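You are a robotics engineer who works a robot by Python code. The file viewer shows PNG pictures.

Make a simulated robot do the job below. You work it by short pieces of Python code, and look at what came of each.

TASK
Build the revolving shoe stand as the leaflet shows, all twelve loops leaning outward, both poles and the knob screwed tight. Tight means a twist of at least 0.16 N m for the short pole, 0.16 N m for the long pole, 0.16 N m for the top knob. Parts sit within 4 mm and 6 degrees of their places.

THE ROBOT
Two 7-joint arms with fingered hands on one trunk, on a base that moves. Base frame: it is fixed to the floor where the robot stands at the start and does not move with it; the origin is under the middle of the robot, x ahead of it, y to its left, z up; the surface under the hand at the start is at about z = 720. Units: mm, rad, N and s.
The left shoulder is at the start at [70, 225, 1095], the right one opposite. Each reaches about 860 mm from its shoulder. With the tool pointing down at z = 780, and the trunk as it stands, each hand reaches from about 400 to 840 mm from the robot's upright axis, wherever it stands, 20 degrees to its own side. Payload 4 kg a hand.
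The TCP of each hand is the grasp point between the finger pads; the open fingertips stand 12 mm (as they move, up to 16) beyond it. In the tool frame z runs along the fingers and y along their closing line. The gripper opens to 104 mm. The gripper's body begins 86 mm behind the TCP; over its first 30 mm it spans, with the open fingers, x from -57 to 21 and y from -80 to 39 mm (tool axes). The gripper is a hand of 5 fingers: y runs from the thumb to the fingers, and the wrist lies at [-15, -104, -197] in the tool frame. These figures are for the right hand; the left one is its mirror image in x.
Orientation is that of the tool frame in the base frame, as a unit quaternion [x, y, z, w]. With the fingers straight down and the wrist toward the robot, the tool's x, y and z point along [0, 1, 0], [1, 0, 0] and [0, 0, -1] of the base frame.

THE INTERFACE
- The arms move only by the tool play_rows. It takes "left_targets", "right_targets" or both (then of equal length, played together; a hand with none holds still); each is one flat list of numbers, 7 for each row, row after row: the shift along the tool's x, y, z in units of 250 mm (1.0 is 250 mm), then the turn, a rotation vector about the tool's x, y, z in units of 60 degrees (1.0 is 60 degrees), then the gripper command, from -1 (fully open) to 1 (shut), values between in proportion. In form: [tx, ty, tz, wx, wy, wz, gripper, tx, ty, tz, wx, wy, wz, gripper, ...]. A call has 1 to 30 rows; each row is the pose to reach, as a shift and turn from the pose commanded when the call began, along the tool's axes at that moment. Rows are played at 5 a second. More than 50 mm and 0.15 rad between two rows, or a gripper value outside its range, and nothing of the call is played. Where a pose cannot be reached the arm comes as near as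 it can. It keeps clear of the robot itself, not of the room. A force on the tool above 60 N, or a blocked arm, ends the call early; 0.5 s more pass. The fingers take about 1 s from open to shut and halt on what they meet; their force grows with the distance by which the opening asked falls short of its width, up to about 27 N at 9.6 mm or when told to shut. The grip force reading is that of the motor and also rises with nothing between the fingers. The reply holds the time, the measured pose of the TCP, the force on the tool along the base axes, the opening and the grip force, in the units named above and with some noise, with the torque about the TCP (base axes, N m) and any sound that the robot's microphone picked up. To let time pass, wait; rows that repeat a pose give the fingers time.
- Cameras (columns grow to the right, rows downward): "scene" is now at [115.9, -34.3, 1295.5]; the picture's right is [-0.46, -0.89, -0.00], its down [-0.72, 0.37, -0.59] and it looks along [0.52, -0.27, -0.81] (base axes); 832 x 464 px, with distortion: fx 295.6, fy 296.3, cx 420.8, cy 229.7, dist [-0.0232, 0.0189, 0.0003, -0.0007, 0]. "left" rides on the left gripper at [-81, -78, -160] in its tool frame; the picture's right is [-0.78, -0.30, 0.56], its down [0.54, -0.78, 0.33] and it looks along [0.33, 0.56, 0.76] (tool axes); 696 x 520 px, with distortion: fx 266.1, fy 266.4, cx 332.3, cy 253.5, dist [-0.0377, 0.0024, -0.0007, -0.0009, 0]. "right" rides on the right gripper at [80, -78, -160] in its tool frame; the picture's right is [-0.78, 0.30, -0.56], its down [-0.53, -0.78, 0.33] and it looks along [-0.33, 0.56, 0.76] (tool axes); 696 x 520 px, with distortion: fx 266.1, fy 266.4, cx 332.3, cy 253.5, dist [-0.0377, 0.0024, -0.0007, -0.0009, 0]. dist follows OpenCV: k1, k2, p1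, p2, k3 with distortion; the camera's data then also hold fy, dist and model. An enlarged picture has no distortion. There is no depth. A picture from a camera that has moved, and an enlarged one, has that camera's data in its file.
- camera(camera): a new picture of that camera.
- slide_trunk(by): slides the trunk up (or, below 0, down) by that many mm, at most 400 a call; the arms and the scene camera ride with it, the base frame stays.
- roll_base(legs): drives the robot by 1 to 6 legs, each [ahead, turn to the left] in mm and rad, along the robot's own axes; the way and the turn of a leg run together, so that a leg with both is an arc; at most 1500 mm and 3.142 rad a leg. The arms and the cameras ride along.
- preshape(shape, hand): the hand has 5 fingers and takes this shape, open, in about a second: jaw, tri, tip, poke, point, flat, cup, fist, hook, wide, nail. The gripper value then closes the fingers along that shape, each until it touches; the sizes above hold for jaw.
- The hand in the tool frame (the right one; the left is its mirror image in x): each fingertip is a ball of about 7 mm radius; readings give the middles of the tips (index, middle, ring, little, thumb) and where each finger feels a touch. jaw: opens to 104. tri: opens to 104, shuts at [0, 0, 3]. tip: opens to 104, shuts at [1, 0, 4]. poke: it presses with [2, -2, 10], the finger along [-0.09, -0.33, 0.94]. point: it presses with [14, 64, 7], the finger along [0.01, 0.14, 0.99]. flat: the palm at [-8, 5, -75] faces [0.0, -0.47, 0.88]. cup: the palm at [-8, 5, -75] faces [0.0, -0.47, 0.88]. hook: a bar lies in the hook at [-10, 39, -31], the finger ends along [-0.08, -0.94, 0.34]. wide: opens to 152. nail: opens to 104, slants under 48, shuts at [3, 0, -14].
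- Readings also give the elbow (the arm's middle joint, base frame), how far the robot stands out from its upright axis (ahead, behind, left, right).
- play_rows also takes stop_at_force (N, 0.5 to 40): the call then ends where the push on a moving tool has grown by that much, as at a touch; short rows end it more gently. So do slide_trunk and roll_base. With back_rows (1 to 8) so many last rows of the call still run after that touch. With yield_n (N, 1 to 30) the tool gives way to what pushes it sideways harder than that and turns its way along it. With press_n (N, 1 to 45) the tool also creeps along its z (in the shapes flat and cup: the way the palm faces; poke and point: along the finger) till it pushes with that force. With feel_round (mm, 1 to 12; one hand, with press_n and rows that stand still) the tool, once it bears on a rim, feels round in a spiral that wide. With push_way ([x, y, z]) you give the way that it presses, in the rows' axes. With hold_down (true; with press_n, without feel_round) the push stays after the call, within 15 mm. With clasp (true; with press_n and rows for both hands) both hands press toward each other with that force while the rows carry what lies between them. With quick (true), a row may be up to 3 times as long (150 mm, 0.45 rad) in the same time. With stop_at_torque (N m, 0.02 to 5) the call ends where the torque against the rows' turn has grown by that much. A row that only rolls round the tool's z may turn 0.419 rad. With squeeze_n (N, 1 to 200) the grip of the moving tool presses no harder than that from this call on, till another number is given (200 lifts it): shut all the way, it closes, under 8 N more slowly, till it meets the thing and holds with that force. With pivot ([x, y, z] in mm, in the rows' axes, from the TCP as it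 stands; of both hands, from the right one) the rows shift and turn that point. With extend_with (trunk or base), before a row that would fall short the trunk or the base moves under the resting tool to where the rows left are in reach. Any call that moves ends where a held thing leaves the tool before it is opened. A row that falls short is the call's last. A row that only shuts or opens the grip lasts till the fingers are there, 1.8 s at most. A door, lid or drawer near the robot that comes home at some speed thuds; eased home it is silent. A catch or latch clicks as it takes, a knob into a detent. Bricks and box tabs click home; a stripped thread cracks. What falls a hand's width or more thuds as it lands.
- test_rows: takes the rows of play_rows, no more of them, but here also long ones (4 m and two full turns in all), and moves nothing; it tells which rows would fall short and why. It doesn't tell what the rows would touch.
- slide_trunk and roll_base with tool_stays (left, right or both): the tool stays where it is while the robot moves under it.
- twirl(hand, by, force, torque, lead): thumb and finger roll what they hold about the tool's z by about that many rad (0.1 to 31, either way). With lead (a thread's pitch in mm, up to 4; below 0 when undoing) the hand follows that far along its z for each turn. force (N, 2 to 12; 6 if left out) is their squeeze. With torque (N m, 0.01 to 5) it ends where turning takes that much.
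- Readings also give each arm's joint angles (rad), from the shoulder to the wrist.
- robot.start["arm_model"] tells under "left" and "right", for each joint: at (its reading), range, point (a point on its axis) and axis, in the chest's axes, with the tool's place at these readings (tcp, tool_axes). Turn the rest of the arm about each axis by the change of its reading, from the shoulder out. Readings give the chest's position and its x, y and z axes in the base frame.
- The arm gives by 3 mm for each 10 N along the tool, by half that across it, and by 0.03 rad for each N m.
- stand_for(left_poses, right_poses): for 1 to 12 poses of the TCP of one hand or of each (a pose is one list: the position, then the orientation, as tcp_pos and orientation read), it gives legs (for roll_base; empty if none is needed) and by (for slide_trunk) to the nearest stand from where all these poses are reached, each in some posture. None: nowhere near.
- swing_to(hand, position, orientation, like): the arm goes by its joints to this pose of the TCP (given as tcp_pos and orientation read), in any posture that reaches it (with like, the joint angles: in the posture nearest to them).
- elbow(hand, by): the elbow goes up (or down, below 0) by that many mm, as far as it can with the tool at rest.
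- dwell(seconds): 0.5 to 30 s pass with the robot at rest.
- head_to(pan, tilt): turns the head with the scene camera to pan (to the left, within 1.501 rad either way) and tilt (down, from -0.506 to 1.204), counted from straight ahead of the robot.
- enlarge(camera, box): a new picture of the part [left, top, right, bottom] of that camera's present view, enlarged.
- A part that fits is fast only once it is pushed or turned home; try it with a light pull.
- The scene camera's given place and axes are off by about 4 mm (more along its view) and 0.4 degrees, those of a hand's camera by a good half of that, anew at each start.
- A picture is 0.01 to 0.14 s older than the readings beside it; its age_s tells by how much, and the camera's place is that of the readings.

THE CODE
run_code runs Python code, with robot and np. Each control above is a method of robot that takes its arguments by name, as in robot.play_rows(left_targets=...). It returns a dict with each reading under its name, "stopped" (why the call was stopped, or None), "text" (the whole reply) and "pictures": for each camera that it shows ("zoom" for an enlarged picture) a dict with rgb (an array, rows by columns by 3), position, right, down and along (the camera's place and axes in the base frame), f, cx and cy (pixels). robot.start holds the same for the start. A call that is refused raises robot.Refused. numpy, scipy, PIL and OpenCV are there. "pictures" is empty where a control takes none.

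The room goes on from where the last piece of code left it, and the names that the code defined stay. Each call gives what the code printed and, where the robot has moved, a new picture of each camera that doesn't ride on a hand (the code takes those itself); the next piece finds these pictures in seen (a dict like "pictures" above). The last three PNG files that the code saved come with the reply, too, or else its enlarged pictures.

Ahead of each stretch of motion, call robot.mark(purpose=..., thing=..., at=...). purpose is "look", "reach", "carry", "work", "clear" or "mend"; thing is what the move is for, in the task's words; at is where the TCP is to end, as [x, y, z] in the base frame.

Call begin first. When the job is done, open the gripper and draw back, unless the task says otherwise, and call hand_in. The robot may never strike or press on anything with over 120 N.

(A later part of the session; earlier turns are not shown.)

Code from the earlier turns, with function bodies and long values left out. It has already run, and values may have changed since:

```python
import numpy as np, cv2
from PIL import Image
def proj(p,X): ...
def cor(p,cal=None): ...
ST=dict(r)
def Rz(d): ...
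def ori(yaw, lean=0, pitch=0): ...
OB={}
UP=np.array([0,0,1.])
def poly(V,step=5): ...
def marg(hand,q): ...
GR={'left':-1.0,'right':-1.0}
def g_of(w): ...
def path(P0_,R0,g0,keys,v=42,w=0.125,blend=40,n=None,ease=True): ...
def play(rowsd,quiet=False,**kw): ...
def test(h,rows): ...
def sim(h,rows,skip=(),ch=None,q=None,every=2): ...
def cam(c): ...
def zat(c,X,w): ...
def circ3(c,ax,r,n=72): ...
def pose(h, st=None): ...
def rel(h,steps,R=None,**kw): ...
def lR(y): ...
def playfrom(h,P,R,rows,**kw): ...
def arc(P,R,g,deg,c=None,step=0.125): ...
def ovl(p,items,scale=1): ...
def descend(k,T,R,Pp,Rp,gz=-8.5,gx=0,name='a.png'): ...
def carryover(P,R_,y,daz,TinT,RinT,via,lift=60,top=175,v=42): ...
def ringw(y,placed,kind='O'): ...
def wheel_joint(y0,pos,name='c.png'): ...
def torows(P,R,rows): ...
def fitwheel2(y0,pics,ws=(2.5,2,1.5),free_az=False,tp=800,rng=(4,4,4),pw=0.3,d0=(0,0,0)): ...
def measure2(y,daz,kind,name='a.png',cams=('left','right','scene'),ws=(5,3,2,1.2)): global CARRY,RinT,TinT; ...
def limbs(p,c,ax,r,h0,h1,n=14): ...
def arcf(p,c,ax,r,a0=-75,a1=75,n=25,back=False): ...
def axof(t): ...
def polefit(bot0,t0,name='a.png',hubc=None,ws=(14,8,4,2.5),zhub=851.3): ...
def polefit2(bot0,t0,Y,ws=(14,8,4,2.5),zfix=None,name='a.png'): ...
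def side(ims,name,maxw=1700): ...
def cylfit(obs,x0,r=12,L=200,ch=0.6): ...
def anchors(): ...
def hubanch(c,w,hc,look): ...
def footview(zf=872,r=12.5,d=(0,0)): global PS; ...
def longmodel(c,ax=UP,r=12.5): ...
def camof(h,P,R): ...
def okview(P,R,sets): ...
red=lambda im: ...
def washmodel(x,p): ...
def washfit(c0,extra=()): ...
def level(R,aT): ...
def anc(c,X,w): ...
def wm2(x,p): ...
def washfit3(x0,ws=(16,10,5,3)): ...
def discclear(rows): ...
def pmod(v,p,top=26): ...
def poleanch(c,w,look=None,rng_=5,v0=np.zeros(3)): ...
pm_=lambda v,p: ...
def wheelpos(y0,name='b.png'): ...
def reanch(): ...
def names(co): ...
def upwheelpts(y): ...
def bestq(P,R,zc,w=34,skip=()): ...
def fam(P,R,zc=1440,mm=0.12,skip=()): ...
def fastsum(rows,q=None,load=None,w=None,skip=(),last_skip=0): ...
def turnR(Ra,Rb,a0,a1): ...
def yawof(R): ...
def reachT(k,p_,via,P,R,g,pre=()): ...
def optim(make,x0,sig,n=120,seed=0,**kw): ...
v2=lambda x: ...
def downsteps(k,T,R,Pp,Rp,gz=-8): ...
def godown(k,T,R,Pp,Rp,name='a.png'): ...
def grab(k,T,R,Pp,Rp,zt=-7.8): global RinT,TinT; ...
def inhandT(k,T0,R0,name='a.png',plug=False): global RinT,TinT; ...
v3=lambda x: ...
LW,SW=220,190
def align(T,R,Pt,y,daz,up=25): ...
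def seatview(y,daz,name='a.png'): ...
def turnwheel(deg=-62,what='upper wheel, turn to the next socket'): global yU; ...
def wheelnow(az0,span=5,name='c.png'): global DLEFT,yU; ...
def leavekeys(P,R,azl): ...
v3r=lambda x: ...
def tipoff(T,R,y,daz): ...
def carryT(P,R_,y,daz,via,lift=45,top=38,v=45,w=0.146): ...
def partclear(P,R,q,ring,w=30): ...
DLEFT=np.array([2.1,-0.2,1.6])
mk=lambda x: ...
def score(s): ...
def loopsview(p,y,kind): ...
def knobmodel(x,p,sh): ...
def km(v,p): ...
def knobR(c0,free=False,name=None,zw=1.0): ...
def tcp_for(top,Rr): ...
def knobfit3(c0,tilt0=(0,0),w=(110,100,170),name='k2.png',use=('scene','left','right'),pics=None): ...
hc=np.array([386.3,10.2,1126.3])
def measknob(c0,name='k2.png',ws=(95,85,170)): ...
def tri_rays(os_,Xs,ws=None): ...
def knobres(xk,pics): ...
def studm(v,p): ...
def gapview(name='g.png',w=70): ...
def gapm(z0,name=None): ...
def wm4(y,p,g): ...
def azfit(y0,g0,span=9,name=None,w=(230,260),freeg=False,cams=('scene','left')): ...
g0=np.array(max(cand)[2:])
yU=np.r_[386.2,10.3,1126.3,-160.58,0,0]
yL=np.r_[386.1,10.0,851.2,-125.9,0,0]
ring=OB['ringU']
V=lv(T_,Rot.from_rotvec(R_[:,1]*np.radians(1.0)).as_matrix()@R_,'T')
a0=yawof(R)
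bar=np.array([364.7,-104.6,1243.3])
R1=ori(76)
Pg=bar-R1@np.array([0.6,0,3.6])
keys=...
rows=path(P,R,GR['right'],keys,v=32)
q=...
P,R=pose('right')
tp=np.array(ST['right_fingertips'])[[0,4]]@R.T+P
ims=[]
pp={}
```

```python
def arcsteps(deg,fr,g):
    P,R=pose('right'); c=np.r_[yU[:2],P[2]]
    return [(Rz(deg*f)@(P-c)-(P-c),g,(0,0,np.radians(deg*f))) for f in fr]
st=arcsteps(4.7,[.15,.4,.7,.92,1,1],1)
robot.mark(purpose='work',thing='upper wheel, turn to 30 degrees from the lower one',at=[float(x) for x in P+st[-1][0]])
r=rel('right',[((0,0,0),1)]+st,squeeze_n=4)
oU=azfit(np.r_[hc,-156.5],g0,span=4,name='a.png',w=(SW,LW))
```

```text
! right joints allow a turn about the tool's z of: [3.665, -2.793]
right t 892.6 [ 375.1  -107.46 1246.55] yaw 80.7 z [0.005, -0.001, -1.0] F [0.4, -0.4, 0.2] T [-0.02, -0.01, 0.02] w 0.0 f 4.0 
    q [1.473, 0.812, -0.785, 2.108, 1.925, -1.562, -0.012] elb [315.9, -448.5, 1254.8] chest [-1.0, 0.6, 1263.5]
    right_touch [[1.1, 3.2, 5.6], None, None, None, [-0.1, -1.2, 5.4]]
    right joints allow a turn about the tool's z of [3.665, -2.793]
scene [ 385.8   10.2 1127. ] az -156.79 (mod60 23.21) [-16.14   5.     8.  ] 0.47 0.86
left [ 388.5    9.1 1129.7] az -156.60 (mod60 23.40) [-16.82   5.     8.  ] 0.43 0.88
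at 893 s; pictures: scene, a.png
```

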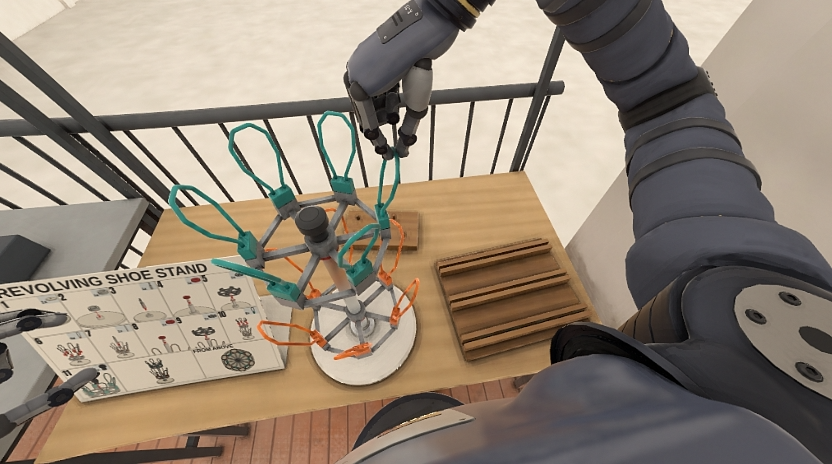

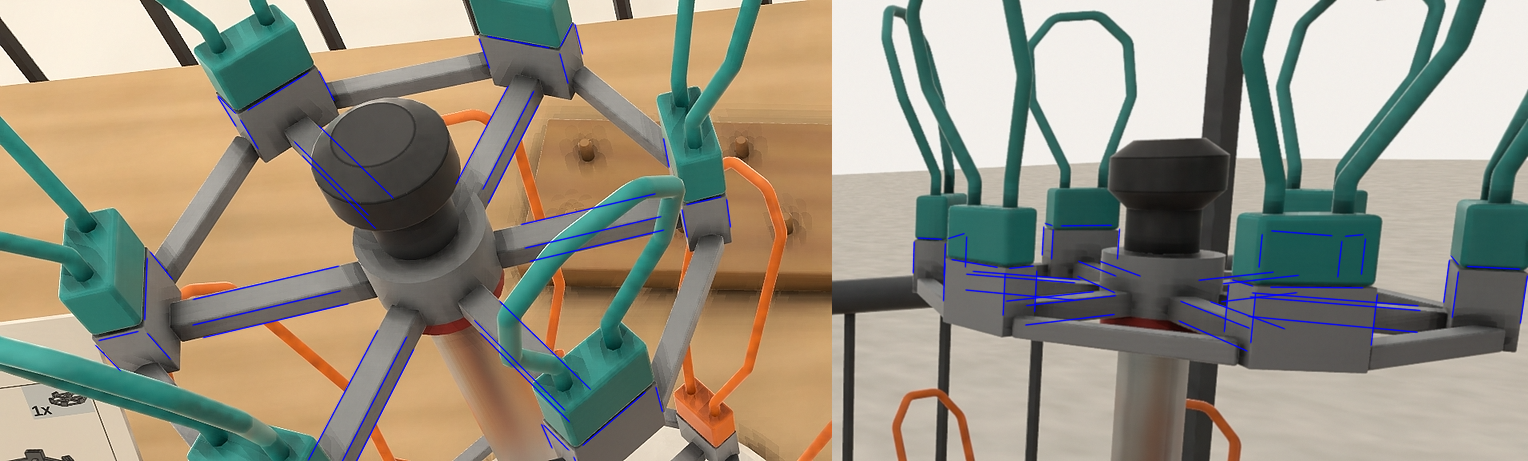

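```python
yU[3]=-156.7; OB['wheelU']=upwheelpts(yU); OB['ringU']=ringw(yU,range(0,360,60),'T'); ring=OB['ringU']; OB.pop('knob',None)
P,R=pose('right')
Ppark=np.array([530,-250,1240.])
keys=[(P+UP*48,R,g_of(40),25),((450,-180,1290),ori(60),g_of(70),50),(Ppark,ori(42),-1)]
rows=path(P,R,g_of(26),keys,v=36)
test('right',rows); sim('right',rows,every=1)
```

```text
every row is in reach
right fingertips at the last pose, as now bent (base frame): [[536.0, -242.0, 1237.0], [533.0, -257.0, 1296.0], [542.0, -272.0, 1303.0], [550.0, -280.0, 1309.0], [525.0, -254.0, 1237.0]]
0 [ 375. -107. 1258.] e0 [ 1.5   0.8  -0.78  2.09  1.94 -1.58 -0.  ] [ 314. -448. 1261.] [(13, 'ringU', 'finger'), (118, 'wheelU', 'finger')]
1 [ 376. -108. 1280.] e0 [ 1.55  0.78 -0.77  2.04  1.97 -1.62  0.01] [ 319. -442. 1274.] [(30, 'ringU', 'finger'), (140, 'wheelU', 'finger')]
2 [ 391. -123. 1294.] e0 [ 1.58  0.8  -0.77  1.99  1.96 -1.64  0.02] [ 315. -447. 1280.] [(40, 'ringU', 'finger'), (135, 'wall', 'upper')]
3 [ 416. -147. 1292.] e0 [ 1.57  0.85 -0.78  1.95  1.91 -1.65  0.02] [ 303. -459. 1278.] [(49, 'ringU', 'finger'), (120, 'wall', 'upper')]
4 [ 441. -171. 1288.] e0 [ 1.56  0.89 -0.79  1.9   1.85 -1.65  0.03] [ 292. -469. 1275.] [(67, 'ringU', 'finger'), (107, 'wall', 'upper')]
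5 [ 465. -193. 1279.] e0 [ 1.54  0.93 -0.8   1.87  1.78 -1.64  0.03] [ 283. -477. 1271.] [(78, 'ringU', 'finger'), (98, 'wall', 'upper')]
6 [ 489. -214. 1266.] e0 [ 1.51  0.96 -0.82  1.83  1.72 -1.61  0.02] [ 276. -483. 1265.] [(90, 'wall', 'upper'), (99, 'ringU', 'finger')]
7 [ 510. -232. 1253.] e0 [ 1.48  0.98 -0.84  1.79  1.66 -1.58  0.02] [ 271. -487. 1260.] [(84, 'wall', 'upper'), (125, 'ringU', 'finger')]
8 [ 523. -244. 1244.] e0 [ 1.47  0.99 -0.85  1.77  1.63 -1.56  0.02] [ 268. -489. 1257.] [(82, 'wall', 'upper'), (144, 'ringU', 'finger')]
9 [ 530. -250. 1240.] e0 [ 1.46  1.   -0.85  1.75  1.61 -1.55  0.02] [ 267. -490. 1255.] [(81, 'wall', 'upper'), (154, 'ringU', 'finger')]
at 893 s; pictures: scene
```

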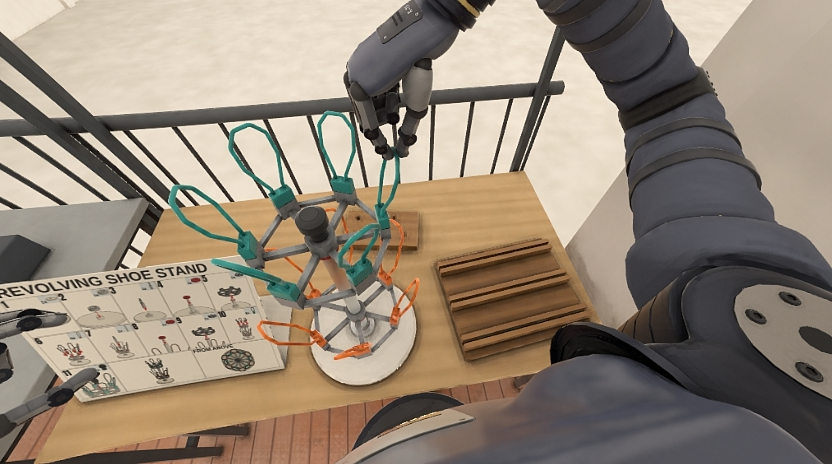

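```python
P,R=pose('right'); c=np.r_[yU[:2],P[2]]
P1=c+Rz(0.7)@(P-c); R1=Rz(0.7)@R
Ppark=np.array([575,-205,1255.])
keys=[(P1+UP*50,R1,g_of(40),25),((465,-160,1295),ori(62),g_of(70),50),(Ppark,ori(45),-1)]
rows=path(P1,R1,g_of(26),keys,v=36)
sim('right',rows,every=3)
robot.mark(purpose='clear',thing='upper wheel',at=[float(x) for x in Ppark])
r=playfrom('right',P,R,[(P1,R1,1),(P1,R1,g_of(26)),(P1,R1,g_of(26))]+rows,squeeze_n=4)
oU=azfit(np.r_[hc,-156],g0,span=3,name='a.png',w=(SW,LW))
oL=azfit(np.r_[yL[:3],-126],g0,span=3,name='b.png',w=(130,200))
```

```text
0 [ 377. -108. 1257.] e0 [ 1.49  0.8  -0.78  2.08  1.94 -1.58 -0.02] [ 315. -447. 1260.] [(13, 'ringU', 'finger'), (117, 'wheelU', 'finger')]
3 [ 416. -131. 1296.] e0 [ 1.59  0.8  -0.79  1.92  1.91 -1.65  0.  ] [ 315. -446. 1281.] [(51, 'ringU', 'finger'), (135, 'wall', 'upper')]
6 [ 499. -174. 1282.] e0 [ 1.57  0.83 -0.85  1.75  1.73 -1.63 -0.  ] [ 308. -454. 1276.] [(73, 'ringU', 'finger'), (126, 'wall', 'upper')]
9 [ 567. -202. 1258.] e0 [ 1.54  0.81 -0.91  1.58  1.57 -1.57 -0.02] [ 314. -448. 1270.] [(134, 'wall', 'upper'), (142, 'ringU', 'finger')]
10 [ 575. -205. 1255.] e0 [ 1.54  0.8  -0.92  1.56  1.56 -1.56 -0.02] [ 316. -446. 1269.] [(136, 'wall', 'upper'), (152, 'ringU', 'finger')]
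  ! right joints allow a turn about the tool's z of: [2.793, -1.396]
right t 896.9 [ 573.78 -204.92 1256.52] yaw 45.0 z [-0.006, 0.004, -1.0] F [0.2, 0.5, 0.1] T [-0.01, 0.04, 0.03] w 102.8 f 0.0 
    q [1.529, 0.799, -0.899, 1.567, 1.555, -1.569, -0.019] elb [317.7, -447.0, 1269.2] chest [-0.1, -0.2, 1265.6]
    right joints allow a turn about the tool's z of [2.793, -1.396]
scene [ 385.8   10.2 1126.6] az -156.04 (mod60 23.96) [-16.06   4.74   9.16] 0.27 0.94
left [ 388.1    9.6 1128.2] az -156.09 (mod60 23.91) [-15.61   5.     8.  ] 0.3 0.93
scene [386.1  10.  849.4] az -125.90 (mod60 54.10) [-15.   5.   8.] 0.23 0.93
left [387.   10.2 855. ] az -125.92 (mod60 54.08) [-17.73   5.     8.59] 0.31 0.91
at 897 s; pictures: scene, a.png, b.png
```

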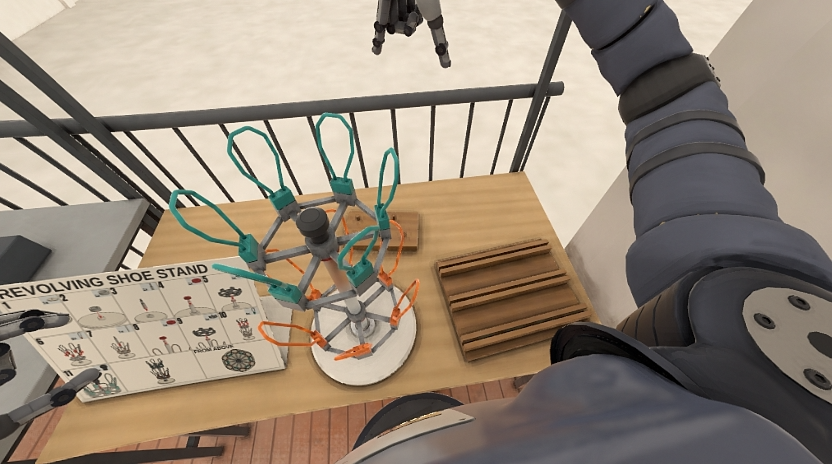

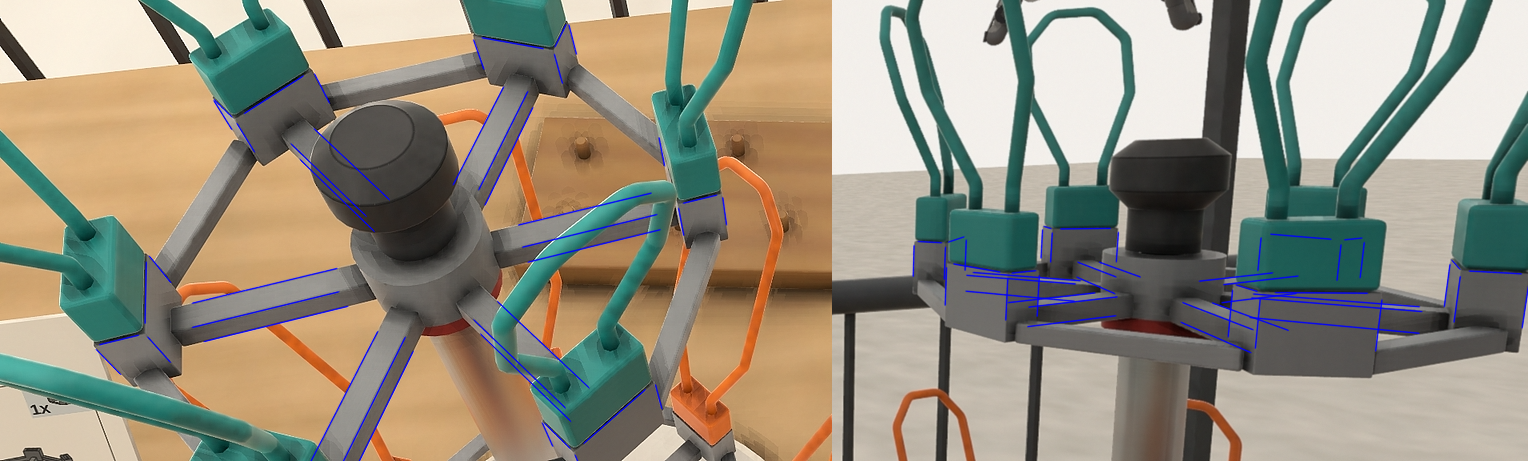

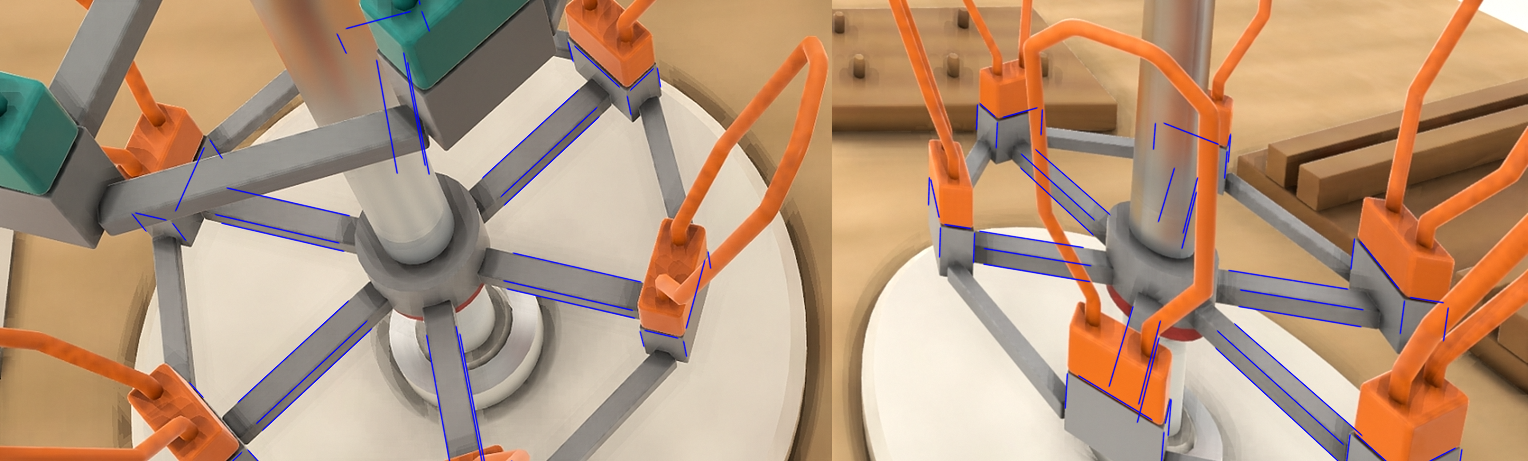

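```python
yU[3]=-156.05
ps=zat('scene',np.r_[386,10,1060],560); pl=zat('left',np.r_[386,10,1020],560)
def shift(Ls,d): return [L+d for L in Ls]
side([ovl(ps,loopsview(ps,yU,'T')+loopsview(ps,yL,'O')),ovl(pl,shift(loopsview(pl,yU,'T')+loopsview(pl,yL,'O'),DLEFT))],'a.png')
pr=cam('right'); pl0=cam('left')
side([ovl(pr,[],1),pl0['rgb']],'b.png')
z=robot.enlarge(camera='scene',box=[0,250,300,417])['pictures']['zoom']; Image.fromarray(z['rgb']).save('c.png')
```

```text
at 897 s; pictures: a.png, b.png, c.png
```

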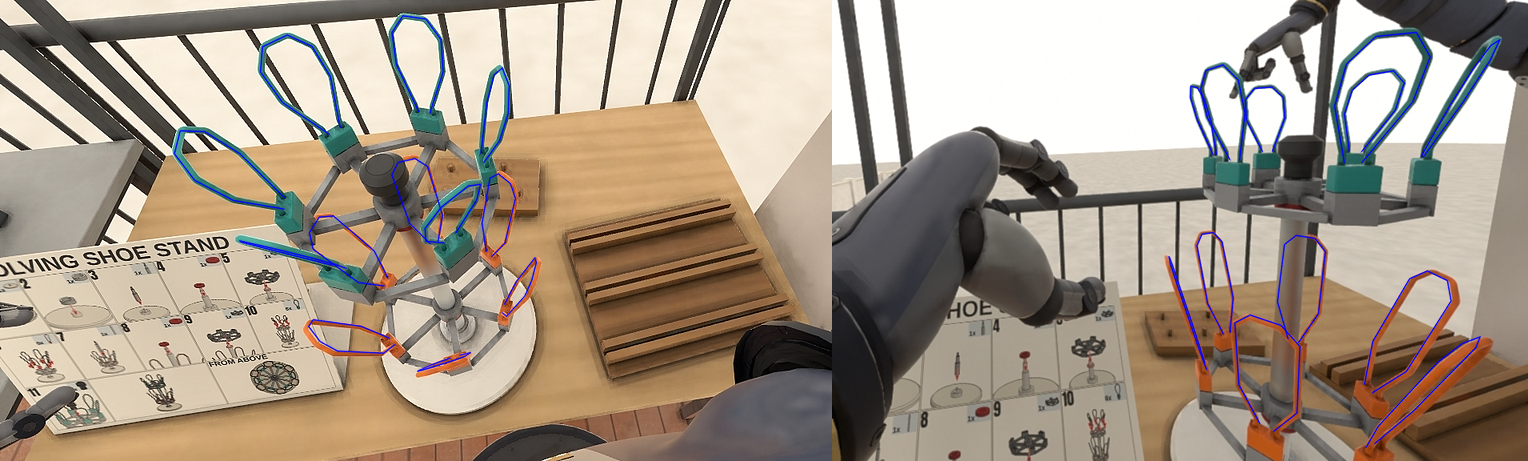

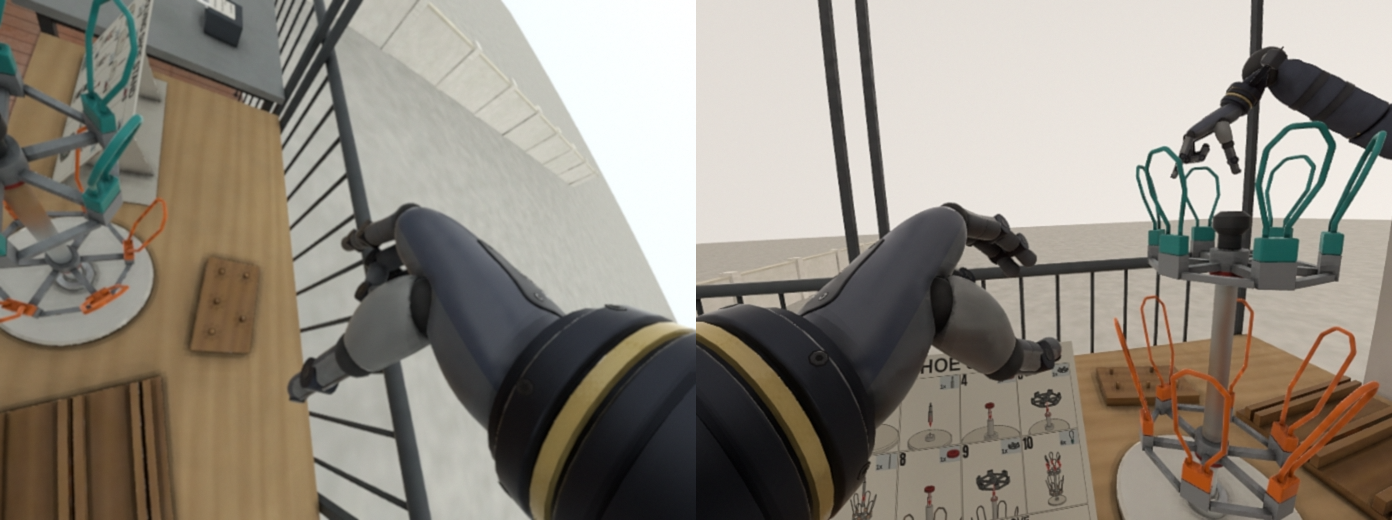

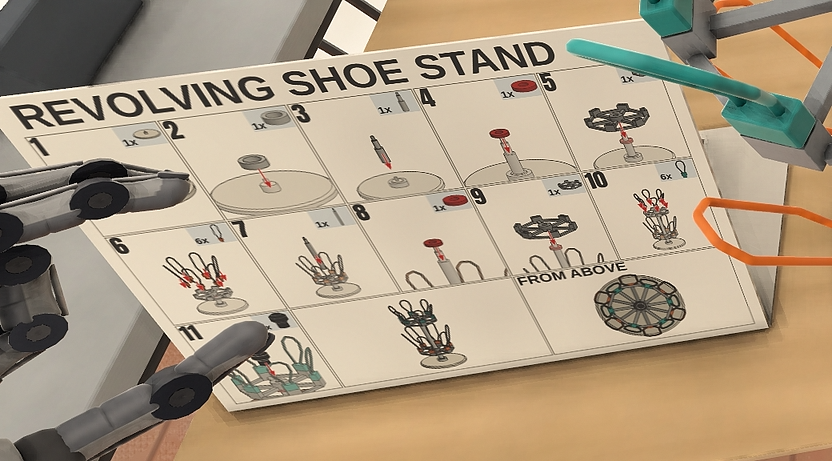

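Request:
hand_in()

```text
Handed in.
```

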